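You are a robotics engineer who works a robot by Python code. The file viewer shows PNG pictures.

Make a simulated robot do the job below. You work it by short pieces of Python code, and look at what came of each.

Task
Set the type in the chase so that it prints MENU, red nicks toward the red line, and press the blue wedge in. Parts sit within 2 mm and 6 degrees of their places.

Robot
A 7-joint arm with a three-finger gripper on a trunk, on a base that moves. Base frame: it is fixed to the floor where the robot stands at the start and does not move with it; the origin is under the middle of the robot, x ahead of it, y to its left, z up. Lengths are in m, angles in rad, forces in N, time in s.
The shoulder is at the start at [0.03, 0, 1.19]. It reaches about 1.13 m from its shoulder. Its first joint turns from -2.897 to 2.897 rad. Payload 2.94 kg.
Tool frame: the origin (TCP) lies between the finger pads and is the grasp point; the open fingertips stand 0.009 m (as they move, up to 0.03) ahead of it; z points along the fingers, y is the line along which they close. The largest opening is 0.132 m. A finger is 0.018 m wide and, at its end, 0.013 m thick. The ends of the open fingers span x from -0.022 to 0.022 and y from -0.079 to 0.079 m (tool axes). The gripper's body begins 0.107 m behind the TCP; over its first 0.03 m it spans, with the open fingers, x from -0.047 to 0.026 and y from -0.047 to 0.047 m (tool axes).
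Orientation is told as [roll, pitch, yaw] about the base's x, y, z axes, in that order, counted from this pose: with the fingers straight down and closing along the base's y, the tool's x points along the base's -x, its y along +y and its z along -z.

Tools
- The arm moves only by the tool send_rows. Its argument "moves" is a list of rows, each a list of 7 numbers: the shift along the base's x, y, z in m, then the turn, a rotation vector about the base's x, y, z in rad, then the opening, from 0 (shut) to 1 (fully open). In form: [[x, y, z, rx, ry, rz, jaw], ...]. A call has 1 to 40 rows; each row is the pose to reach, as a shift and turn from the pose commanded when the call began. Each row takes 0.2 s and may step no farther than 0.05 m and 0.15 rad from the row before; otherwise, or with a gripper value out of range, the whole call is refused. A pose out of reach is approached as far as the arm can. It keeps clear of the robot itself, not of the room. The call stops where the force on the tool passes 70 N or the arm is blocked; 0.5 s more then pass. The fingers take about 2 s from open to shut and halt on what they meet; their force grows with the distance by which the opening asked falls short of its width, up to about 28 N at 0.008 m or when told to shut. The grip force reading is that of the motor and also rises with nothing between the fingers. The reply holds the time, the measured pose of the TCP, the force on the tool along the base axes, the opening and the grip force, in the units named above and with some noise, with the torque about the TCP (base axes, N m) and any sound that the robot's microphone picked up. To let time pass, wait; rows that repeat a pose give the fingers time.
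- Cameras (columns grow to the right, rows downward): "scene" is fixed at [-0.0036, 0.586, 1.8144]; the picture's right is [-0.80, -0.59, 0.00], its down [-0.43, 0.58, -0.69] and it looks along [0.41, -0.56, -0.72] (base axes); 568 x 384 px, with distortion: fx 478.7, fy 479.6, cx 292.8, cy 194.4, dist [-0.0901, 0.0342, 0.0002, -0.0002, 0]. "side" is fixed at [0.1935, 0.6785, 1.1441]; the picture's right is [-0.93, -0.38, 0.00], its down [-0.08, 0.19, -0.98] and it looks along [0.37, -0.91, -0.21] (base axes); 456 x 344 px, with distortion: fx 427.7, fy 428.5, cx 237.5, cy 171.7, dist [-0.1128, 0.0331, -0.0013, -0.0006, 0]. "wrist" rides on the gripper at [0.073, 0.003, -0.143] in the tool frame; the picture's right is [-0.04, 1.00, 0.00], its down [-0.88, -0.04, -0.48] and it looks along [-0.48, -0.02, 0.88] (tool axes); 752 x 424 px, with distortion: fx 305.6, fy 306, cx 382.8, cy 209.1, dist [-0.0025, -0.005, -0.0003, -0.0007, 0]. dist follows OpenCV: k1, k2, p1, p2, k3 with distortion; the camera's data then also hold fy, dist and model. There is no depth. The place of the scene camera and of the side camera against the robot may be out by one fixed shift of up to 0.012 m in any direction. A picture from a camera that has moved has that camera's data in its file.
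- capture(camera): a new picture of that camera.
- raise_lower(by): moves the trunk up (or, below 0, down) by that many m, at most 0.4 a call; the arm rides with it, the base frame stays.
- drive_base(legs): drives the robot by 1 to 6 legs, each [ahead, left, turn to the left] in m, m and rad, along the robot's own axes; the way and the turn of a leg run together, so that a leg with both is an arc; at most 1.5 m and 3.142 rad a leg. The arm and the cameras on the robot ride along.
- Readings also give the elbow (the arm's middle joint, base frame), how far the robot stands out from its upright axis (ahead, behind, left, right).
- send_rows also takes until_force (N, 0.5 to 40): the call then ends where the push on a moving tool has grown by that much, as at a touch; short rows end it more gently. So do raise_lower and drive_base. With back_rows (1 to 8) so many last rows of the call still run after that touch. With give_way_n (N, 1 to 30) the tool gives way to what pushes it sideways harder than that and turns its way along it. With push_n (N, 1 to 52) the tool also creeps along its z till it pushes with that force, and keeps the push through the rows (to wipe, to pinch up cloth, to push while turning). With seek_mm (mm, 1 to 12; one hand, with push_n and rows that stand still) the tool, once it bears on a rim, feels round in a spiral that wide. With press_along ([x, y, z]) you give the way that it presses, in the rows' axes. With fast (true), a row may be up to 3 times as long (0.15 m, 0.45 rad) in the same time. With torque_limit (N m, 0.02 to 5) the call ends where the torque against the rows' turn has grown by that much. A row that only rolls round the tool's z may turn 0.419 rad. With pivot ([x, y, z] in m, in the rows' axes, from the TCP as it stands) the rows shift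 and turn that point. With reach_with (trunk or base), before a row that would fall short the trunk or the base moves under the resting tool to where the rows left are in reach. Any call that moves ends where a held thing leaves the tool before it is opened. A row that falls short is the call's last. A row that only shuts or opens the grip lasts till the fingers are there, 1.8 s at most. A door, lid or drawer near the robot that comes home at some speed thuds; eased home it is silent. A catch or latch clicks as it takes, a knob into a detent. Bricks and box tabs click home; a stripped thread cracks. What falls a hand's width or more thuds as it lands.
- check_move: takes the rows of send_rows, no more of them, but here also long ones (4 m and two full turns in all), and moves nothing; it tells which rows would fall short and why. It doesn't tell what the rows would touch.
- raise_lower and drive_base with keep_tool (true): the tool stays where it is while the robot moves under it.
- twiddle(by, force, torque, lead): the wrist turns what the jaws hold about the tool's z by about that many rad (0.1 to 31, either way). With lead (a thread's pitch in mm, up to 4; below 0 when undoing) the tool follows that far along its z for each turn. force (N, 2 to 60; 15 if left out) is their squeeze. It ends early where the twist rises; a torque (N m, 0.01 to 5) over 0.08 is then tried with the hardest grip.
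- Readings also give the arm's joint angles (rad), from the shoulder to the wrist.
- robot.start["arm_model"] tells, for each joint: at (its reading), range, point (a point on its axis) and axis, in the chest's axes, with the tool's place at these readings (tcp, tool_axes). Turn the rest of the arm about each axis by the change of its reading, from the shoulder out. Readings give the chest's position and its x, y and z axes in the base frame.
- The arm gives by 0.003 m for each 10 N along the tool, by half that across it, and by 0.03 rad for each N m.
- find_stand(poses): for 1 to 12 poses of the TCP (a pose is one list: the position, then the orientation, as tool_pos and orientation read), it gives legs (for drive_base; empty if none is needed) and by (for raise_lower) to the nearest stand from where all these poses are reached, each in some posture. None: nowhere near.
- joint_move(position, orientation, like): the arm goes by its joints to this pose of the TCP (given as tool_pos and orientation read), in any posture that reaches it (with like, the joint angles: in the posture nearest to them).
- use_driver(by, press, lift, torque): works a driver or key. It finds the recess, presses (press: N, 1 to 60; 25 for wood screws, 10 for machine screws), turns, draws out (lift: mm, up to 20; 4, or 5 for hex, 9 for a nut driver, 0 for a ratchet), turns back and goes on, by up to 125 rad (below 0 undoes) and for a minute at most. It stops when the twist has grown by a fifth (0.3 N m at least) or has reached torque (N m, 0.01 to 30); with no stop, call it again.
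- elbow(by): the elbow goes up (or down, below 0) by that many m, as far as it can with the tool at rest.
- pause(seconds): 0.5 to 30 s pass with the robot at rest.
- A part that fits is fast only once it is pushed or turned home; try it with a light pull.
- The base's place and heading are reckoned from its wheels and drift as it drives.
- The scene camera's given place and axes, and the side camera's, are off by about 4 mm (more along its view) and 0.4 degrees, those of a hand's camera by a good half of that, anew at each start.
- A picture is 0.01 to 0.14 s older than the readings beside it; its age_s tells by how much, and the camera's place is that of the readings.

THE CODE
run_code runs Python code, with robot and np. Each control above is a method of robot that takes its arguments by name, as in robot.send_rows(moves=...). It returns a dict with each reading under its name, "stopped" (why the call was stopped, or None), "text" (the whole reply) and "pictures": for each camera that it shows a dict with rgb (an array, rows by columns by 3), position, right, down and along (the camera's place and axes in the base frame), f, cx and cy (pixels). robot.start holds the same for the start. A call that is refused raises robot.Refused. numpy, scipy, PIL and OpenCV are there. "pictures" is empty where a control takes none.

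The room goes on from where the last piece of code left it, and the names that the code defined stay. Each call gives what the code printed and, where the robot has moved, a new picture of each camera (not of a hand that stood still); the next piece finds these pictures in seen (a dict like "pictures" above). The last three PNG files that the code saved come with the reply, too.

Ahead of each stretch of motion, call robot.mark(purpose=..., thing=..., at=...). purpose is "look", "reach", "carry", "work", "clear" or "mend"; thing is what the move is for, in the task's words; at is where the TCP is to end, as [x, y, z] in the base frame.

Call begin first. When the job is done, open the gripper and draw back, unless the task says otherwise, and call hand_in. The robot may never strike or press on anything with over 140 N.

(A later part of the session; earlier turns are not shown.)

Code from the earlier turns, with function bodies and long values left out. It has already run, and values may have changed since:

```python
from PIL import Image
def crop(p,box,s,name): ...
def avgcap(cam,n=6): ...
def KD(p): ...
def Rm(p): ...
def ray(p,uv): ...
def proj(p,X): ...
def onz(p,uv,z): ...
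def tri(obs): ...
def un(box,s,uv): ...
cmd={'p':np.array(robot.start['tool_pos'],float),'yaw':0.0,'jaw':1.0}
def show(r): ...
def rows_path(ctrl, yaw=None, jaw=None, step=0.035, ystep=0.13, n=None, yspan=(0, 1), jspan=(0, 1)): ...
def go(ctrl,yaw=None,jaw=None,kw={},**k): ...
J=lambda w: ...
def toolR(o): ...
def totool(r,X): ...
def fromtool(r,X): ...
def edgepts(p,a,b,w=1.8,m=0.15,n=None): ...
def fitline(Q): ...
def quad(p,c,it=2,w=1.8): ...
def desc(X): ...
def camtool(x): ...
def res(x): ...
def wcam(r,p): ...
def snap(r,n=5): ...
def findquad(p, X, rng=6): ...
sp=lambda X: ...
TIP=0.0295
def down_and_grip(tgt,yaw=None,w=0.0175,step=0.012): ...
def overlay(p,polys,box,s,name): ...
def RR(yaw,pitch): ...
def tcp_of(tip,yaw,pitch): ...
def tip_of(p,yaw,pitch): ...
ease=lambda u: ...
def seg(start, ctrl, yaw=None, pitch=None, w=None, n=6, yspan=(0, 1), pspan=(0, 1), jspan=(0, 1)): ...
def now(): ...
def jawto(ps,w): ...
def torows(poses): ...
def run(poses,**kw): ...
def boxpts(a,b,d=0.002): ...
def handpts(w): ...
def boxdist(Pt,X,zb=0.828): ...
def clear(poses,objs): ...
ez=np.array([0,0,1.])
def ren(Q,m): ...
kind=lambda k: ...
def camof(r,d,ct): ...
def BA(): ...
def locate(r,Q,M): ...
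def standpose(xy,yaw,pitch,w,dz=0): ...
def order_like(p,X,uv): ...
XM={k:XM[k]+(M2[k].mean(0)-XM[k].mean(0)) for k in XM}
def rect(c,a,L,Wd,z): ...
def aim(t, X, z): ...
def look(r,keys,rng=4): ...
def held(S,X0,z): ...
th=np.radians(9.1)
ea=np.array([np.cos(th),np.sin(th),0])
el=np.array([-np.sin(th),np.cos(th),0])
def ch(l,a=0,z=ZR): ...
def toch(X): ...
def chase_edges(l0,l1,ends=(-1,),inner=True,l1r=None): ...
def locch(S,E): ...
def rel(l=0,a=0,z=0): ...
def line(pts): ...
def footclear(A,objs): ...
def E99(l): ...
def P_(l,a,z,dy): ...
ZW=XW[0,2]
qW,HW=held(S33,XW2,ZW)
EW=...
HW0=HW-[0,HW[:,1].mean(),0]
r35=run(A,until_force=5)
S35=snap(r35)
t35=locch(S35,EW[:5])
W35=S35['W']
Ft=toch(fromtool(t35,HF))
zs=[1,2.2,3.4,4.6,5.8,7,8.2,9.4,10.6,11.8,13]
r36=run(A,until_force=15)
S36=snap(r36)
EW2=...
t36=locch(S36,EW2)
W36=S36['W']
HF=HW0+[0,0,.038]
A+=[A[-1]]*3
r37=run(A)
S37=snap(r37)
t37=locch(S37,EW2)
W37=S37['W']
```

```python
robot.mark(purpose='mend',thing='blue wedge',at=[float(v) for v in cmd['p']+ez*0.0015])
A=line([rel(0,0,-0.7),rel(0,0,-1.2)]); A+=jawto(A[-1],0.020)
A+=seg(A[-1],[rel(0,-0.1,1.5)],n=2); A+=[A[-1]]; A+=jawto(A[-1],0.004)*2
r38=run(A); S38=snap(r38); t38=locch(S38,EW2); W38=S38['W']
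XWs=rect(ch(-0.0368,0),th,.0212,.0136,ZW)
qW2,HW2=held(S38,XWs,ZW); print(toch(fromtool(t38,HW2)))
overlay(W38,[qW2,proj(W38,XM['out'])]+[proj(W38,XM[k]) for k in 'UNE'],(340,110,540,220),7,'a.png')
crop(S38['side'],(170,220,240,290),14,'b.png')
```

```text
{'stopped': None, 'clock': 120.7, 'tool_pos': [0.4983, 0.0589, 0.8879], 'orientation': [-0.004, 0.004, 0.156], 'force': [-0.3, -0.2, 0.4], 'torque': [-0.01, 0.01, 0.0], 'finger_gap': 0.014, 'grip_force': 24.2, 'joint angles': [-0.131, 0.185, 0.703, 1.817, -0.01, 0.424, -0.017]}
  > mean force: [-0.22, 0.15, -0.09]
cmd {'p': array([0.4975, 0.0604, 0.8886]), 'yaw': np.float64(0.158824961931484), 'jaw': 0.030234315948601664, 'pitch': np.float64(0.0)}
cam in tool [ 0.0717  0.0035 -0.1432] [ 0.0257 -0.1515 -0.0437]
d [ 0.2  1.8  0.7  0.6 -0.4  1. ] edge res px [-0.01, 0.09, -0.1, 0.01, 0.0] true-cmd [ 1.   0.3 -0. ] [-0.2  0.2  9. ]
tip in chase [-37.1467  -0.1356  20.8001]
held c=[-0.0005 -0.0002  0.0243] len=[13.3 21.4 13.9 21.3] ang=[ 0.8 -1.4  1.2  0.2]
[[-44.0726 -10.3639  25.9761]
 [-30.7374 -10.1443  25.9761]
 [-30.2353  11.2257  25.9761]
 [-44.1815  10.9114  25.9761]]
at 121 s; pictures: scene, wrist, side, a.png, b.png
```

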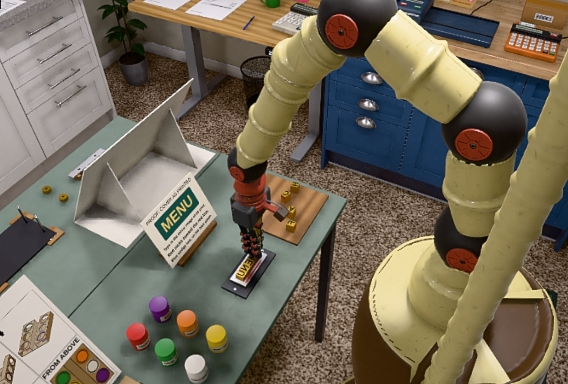

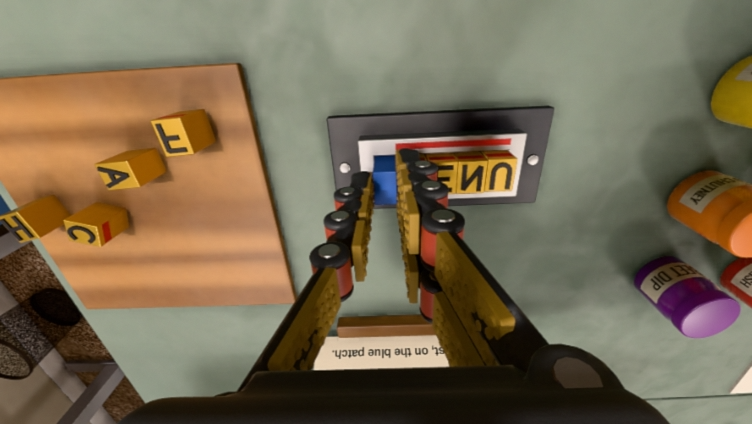

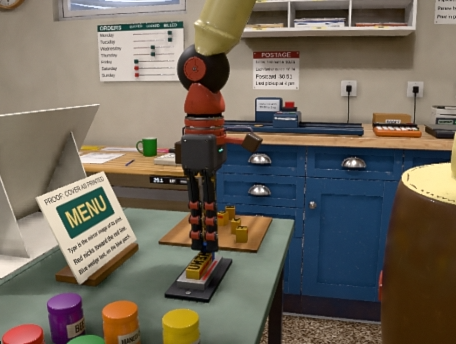

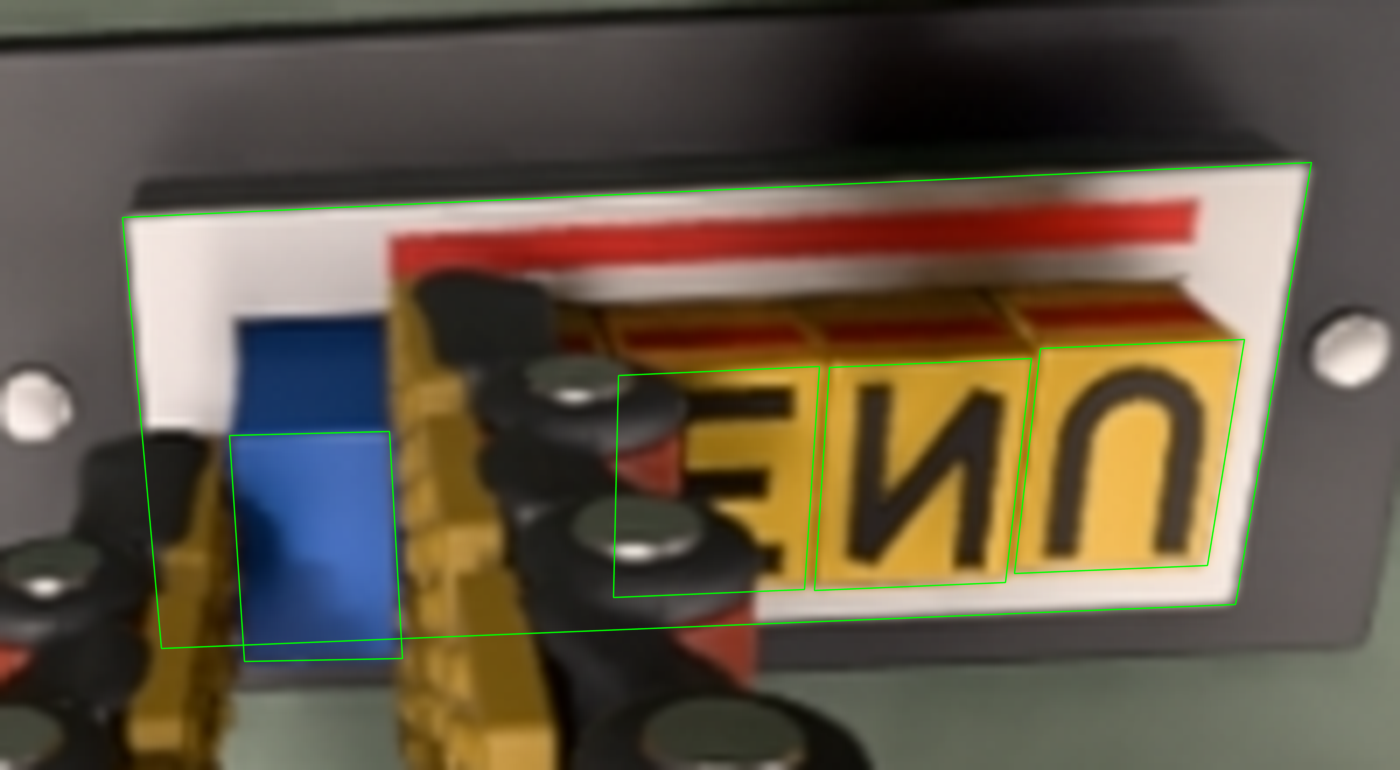

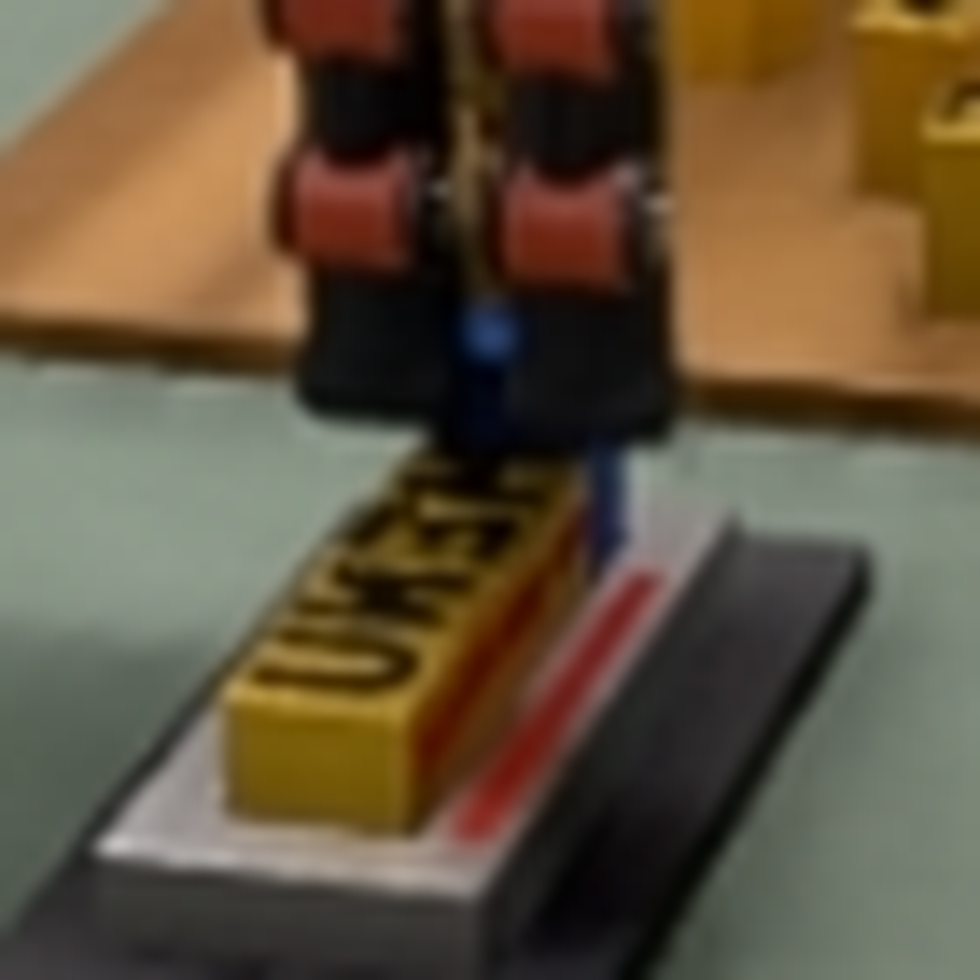

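```python
robot.mark(purpose='work',thing='blue wedge',at=[float(v) for v in cmd['p']])
z_home=cmd['p'][2]
A=line([rel(0,-0.2,z) for z in (2.5,7,12,14.5,13,10.5,7.5,4,1.5)])
r39=run(A,until_force=7)
if not r39['stopped']:
    A=line([rel(0,0,-z) for z in (1.2,2.6,4,5.4,6.8,8,9.2)]); A+=[A[-1]]*3
    r39=run(A,until_force=28); print(r39['text'])
S39=snap(r39); t39=locch(S39,EW2); W39=S39['W']
q=quad(W39,qW2); print('slip px',(q-qW2).mean(0),'top',toch(fromtool(t39,HW2)).mean(0))
overlay(W39,[qW2,proj(W39,XM['out'])]+[proj(W39,XM[k]) for k in 'UNE'],(340,110,540,220),7,'a.png')
```

```text
{'stopped': None, 'clock': 122.9, 'tool_pos': [0.4973, 0.0588, 0.8903], 'orientation': [-0.004, 0.003, 0.156], 'force': [0.4, 1.0, -0.2], 'torque': [0.02, -0.01, 0.0], 'finger_gap': 0.014, 'grip_force': 23.5, 'joint angles': [-0.129, 0.18, 0.702, 1.822, -0.009, 0.426, -0.019]}
cmd {'p': array([0.4973, 0.0604, 0.8901]), 'yaw': np.float64(0.158824961931484), 'jaw': 0.030234315948601664, 'pitch': np.float64(0.0)}
{'stopped': None, 'clock': 125.0, 'tool_pos': [0.4986, 0.0589, 0.8871], 'orientation': [-0.004, 0.004, 0.155], 'force': [-2.7, 1.7, 18.2], 'torque': [-0.04, 0.07, -0.04], 'finger_gap': 0.014, 'grip_force': 24.3, 'joint angles': [-0.131, 0.194, 0.703, 1.81, -0.01, 0.426, -0.016]}
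  > mean force: [-2.51, 1.54, 17.83]
  > heard: snap
cmd {'p': array([0.4973, 0.0604, 0.8809]), 'yaw': np.float64(0.158824961931484), 'jaw': 0.030234315948601664, 'pitch': np.float64(0.0)}
clock: 125.0
tool_pos: [0.4986, 0.0589, 0.8871]
orientation: [-0.004, 0.004, 0.155]
force: [-2.7, 1.7, 18.2]
mean force: [-2.51, 1.54, 17.83]
torque: [-0.04, 0.07, -0.04]
finger_gap: 0.014
grip_force: 24.3
joint angles: [-0.131, 0.194, 0.703, 1.81, -0.01, 0.426, -0.016]
elbow: [0.2731, 0.0347, 1.5194]
joints allow a turn about the tool's z of: [2.967, -2.967]
trunk travel left (down, up): [-0.256, 0.284]
robot x, y, heading: [0.001, 0.0004, 0.0]
stands out: [0.555, 0.269, 0.276, 0.27]
chest position: [0.0183, 0.0017, 1.1927]
chest axes: [[0.9999, 0.0, -0.0152], [0.0, 1.0, -0.0014], [0.0152, 0.0014, 0.9999]]
heard: snap
cam in tool [ 0.0721  0.0044 -0.1429] [ 0.1038 -0.1099  0.0381]
d [-0.3  2.1  0.2  0.3 -0.3  0.9] edge res px [-0.02, 0.09, -0.09, -0.01, 0.02] true-cmd [1.  0.6 6.4] [-0.21  0.21  8.94]
tip in chase [-36.8132  -0.3116  19.4965]
slip px [-0.0481  0.1636] top [-36.9727   0.2317  24.6725]
at 125 s; pictures: scene, wrist, side, a.png
```

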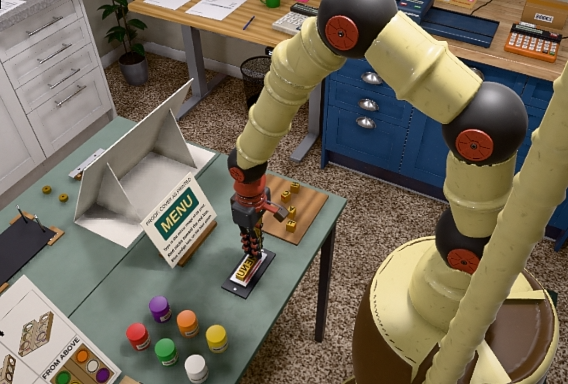

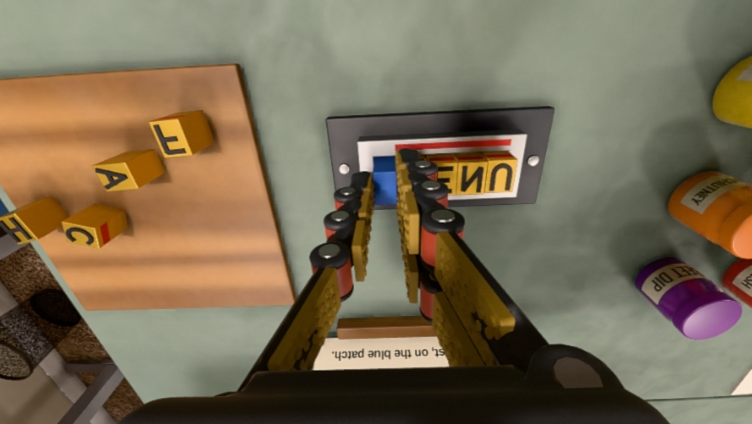

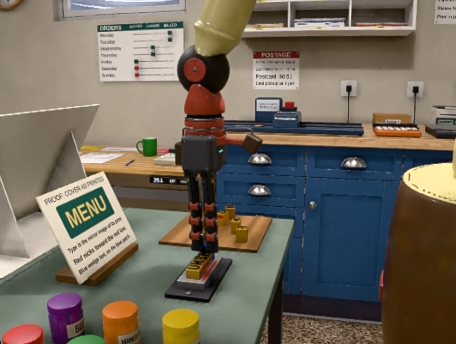

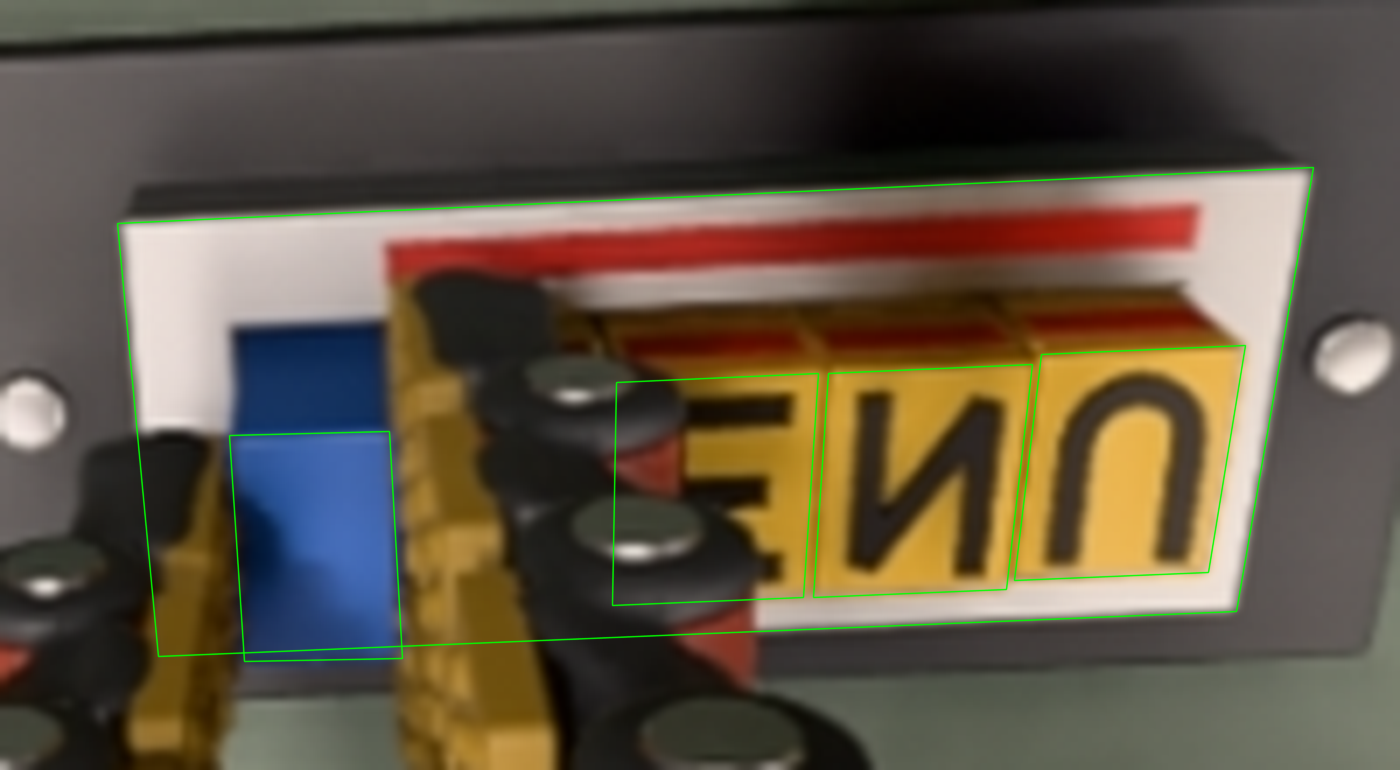

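```python
A=line([rel(0,0,z) for z in (1.8,3.6,5.2,6.4,7.2)]); A+=[A[-1]]*3
robot.mark(purpose='work',thing='blue wedge',at=[float(v) for v in tcp_of(*A[-1][:3])])
r40=run(A); S40=snap(r40); t40=locch(S40,EW2); W40=S40['W']
q=quad(W40,qW2); print('slip px',(q-qW2).mean(0),'top',toch(fromtool(t40,HW2)).mean(0))
overlay(W40,[qW2,proj(W39,XM['out'])],(340,110,540,220),7,'a.png')
```

```text
{'stopped': None, 'clock': 126.7, 'tool_pos': [0.4985, 0.0589, 0.8871], 'orientation': [-0.003, 0.003, 0.155], 'force': [2.4, 2.8, -1.2], 'torque': [0.06, -0.08, -0.04], 'finger_gap': 0.014, 'grip_force': 23.8, 'joint angles': [-0.129, 0.183, 0.705, 1.819, -0.007, 0.419, -0.019]}
  > mean force: [1.77, 2.46, -1.05]
cmd {'p': array([0.4973, 0.0604, 0.8881]), 'yaw': np.float64(0.158824961931484), 'jaw': 0.030234315948601664, 'pitch': np.float64(0.0)}
cam in tool [ 0.0709  0.0051 -0.1434] [ 0.0188  0.0094 -0.0379]
d [-0.3  2.   0.2  0.4 -0.4  0.3] edge res px [-0.01, 0.11, -0.11, -0.02, 0.03] true-cmd [ 0.9  0.6 -0.8] [-0.15  0.15  8.9 ]
tip in chase [-36.7938  -0.3878  19.504 ]
slip px [-0.0346  0.187 ] top [-36.9589   0.1496  24.6804]
at 127 s; pictures: scene, wrist, side, a.png
```

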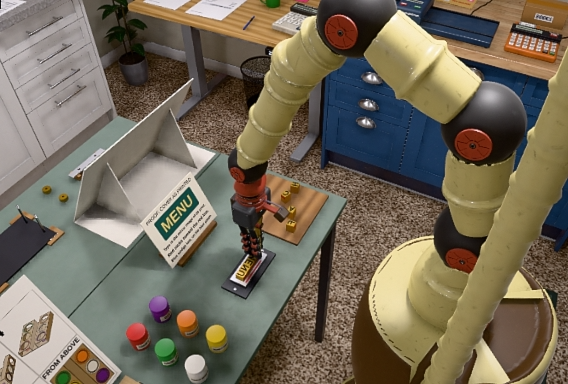

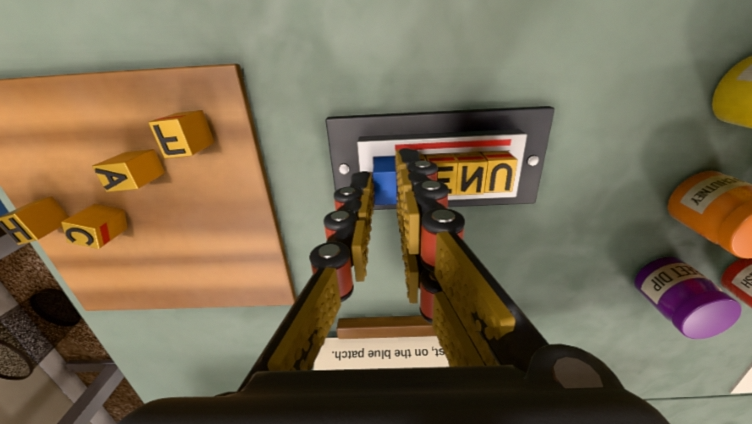

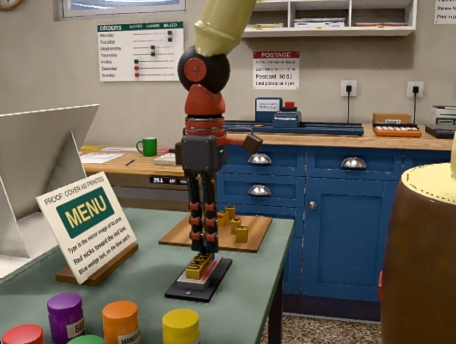

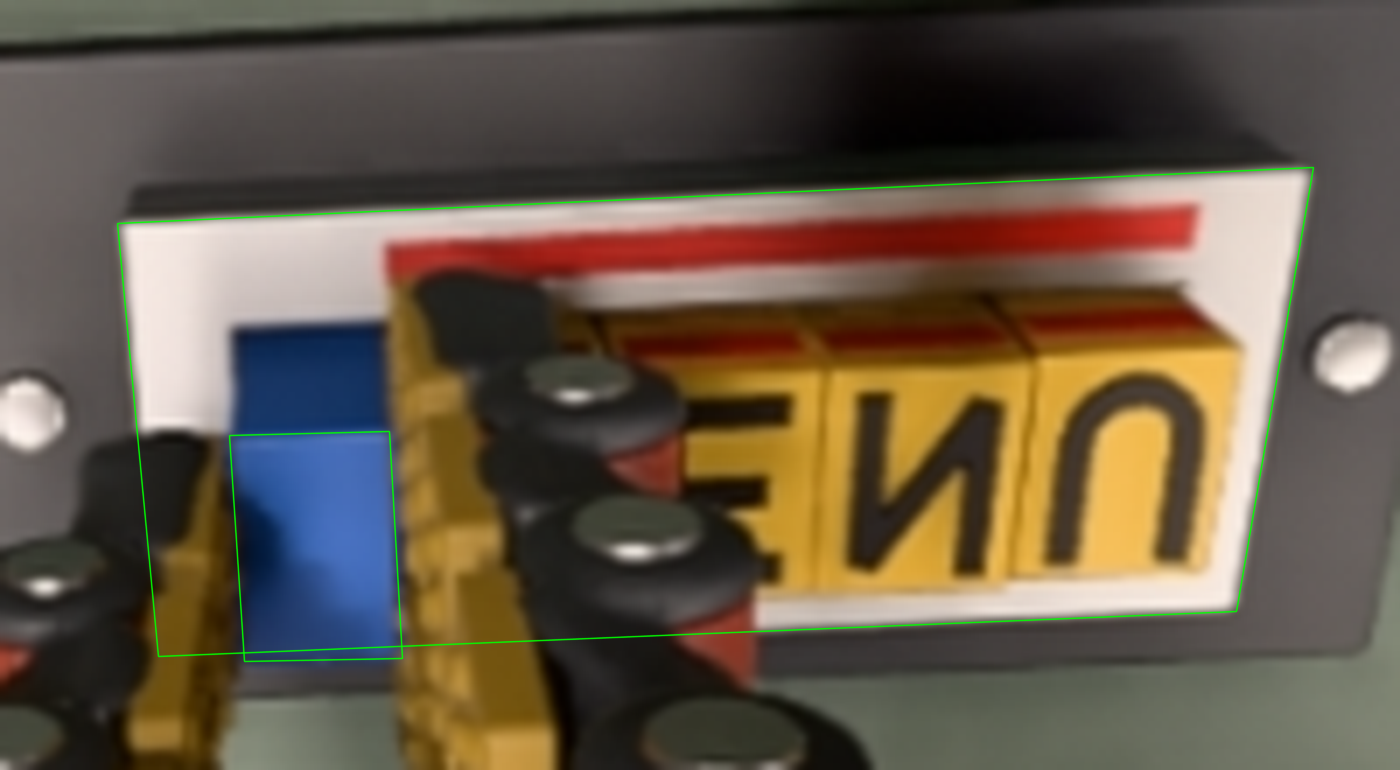

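```python
A=line([rel(0.2,0.2,0.7)]); A+=[A[-1]]*2
r41=run(A); S41=snap(r41,3); t41=locch(S41,EW2)
top=toch(fromtool(t41,HW2)).mean(0); print('top',top)
if abs(top[2]-24.68)<0.35 and r41['mean force'][2]<-1.5 and 'heard' not in r41['text']:
    end=now()[0]+ez*0.11+el*0.03-ea*0.01
    robot.mark(purpose='clear',thing='blue wedge',at=[float(v) for v in end+ez*TIP])
    A=jawto(now(),0.026)
    A+=seg(A[-1],[A[-1][0]+ez*0.06,end],w=0.11,n=9,jspan=(0.15,1))
    r42=run(A); S42=snap(r42,6); W42=S42['W']
    Q={'out':findquad(W42,XM['out'],5)}; t42=locate(r42,Q,XM); W42=wcam(t42,S42['wrist'])
    overlay(W42,[proj(W42,XM[k]) for k in 'UNEM']+[proj(W42,XWs-ez*.001)],(310,90,460,180),9,'a.png')
    im=Image.fromarray(W42['rgb']).crop((300,85,470,185)).rotate(180).resize((1360,800),Image.LANCZOS); im.save('b.png')
    crop(S42['side'],(150,190,280,310),9,'c.png')
```

```text
{'stopped': None, 'clock': 127.4, 'tool_pos': [0.4985, 0.0588, 0.8871], 'orientation': [-0.003, 0.003, 0.155], 'force': [1.4, 5.8, -3.8], 'torque': [0.1, -0.08, -0.02], 'finger_gap': 0.014, 'grip_force': 23.9, 'joint angles': [-0.127, 0.183, 0.705, 1.819, -0.003, 0.419, -0.024]}
  > mean force: [1.54, 4.12, -3.6]
cmd {'p': array([0.4975, 0.0606, 0.8888]), 'yaw': np.float64(0.158824961931484), 'jaw': 0.030234315948601664, 'pitch': np.float64(0.0)}
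cam in tool [ 0.0707  0.005  -0.1435] [ 0.0847 -0.0216 -0.0464]
d [-0.3  2.1  0.3  0.5 -0.4  0.2] edge res px [-0.01, 0.1, -0.11, -0.01, 0.02] true-cmd [ 0.7  0.3 -1.4] [-0.15  0.15  8.89]
tip in chase [-36.7971  -0.3985  19.5919]
top [-36.9627   0.1391  24.7683]
{'stopped': None, 'clock': 130.9, 'tool_pos': [0.4828, 0.0879, 0.9973], 'orientation': [-0.004, 0.001, 0.156], 'force': [-0.3, 0.2, -0.1], 'torque': [0.02, -0.02, -0.01], 'finger_gap': 0.1099, 'grip_force': 0.0, 'joint angles': [-0.197, -0.003, 0.599, 1.901, -0.009, 0.632, 0.047]}
cmd {'p': array([0.4829, 0.0887, 0.9988]), 'yaw': np.float64(0.158824961931484), 'jaw': np.float64(0.8314436885865457), 'pitch': np.float64(0.0)}
cam in tool [ 0.0706  0.003  -0.143 ] [-0.0005 -0.0793  0.0151]
locate d [ 0.3  1.1  1.   2.4 -1.1  2.3] rms 0.75 true-cmd [ 0.3  0.3 -0.5] [-0.1  -0.03  9.07]
at 131 s; pictures: scene, wrist, side, a.png, b.png, c.png
```

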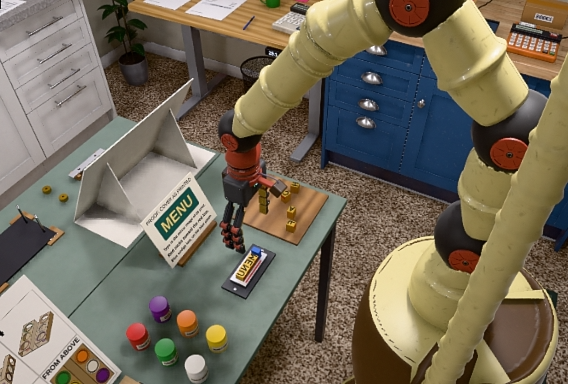

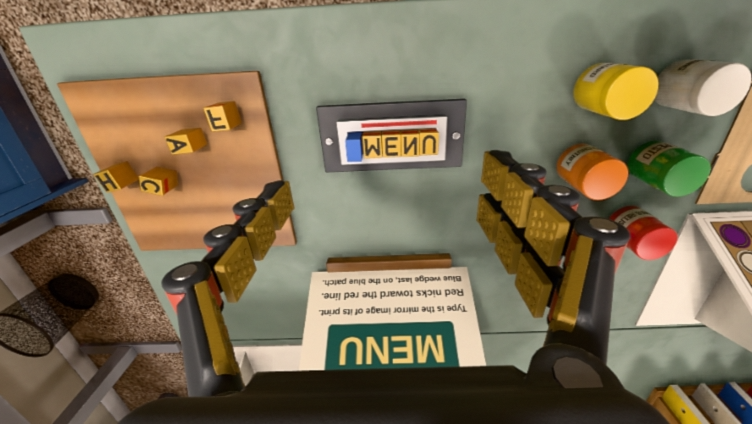

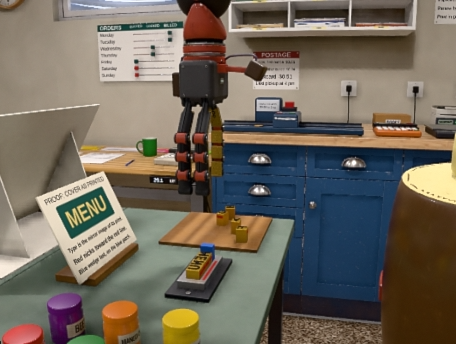

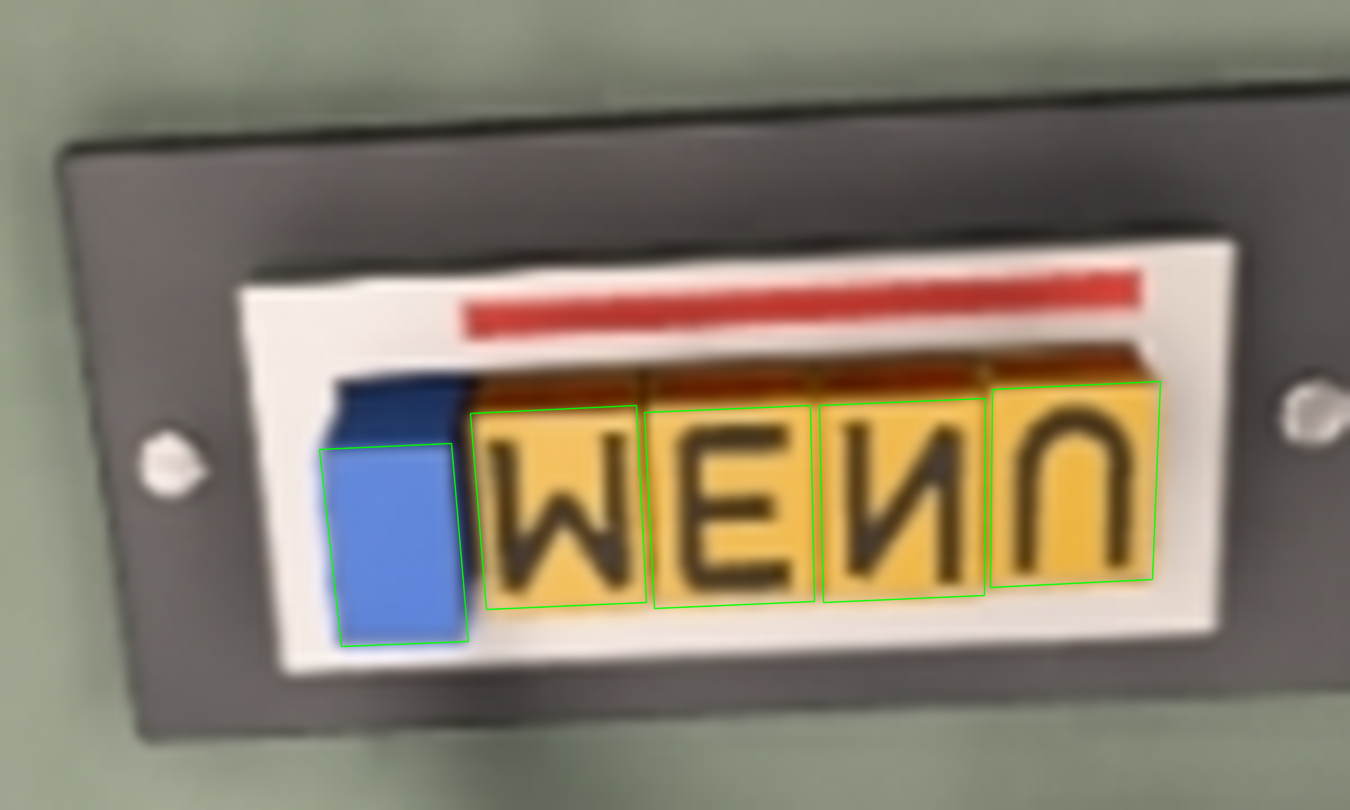

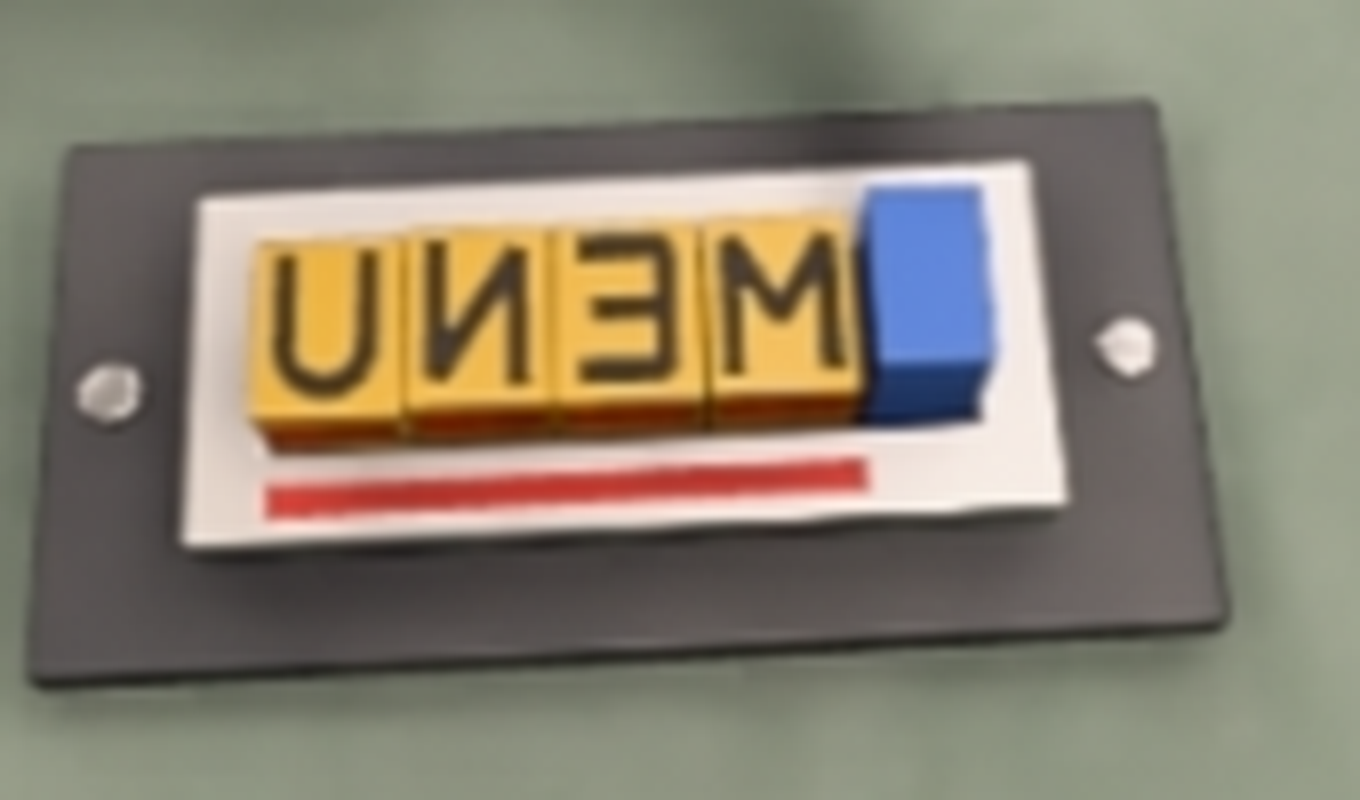

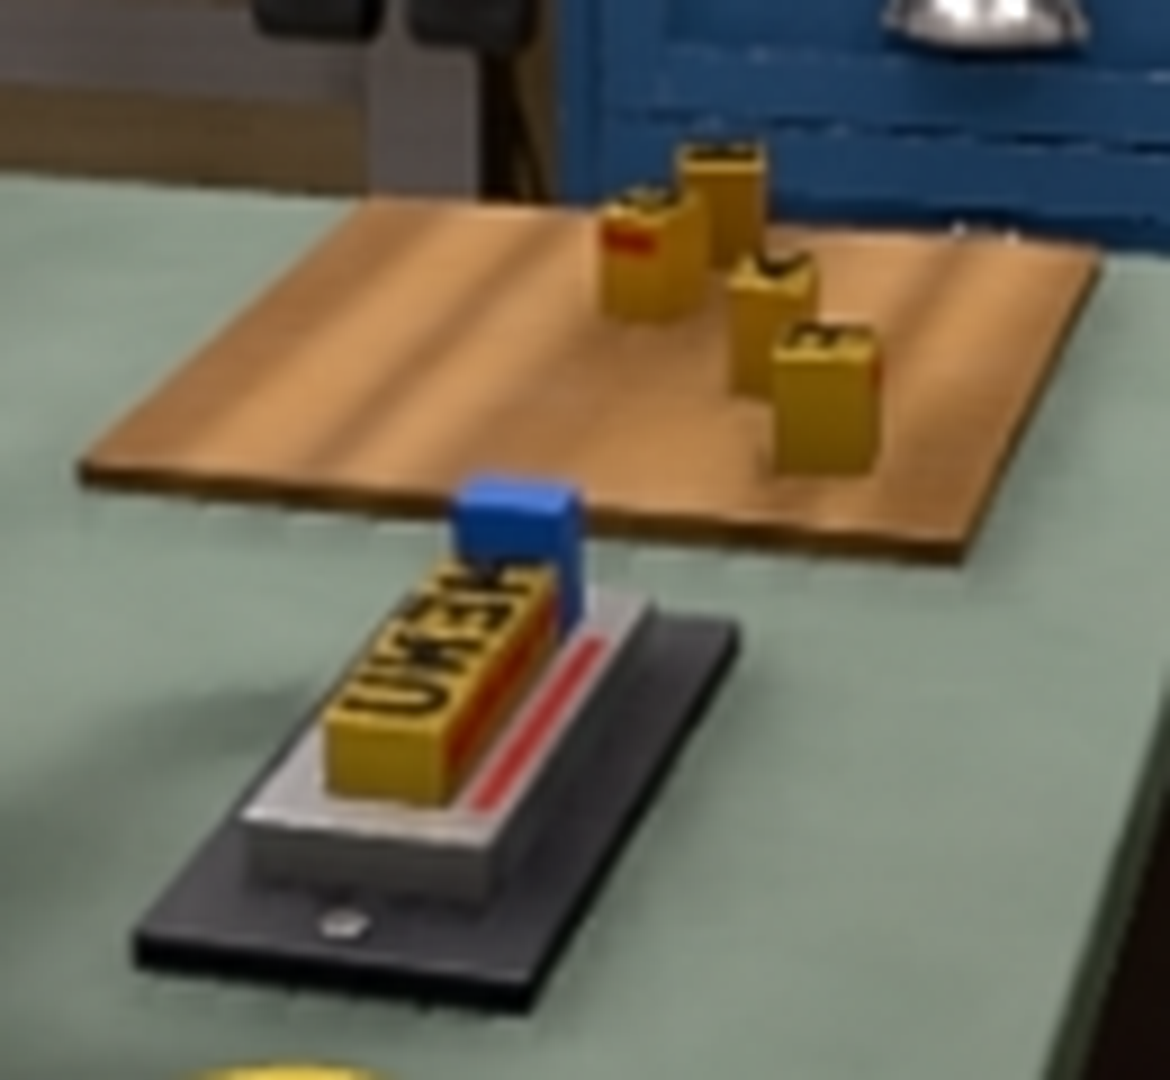

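Request:
hand_in()

```text
Handed in.
```

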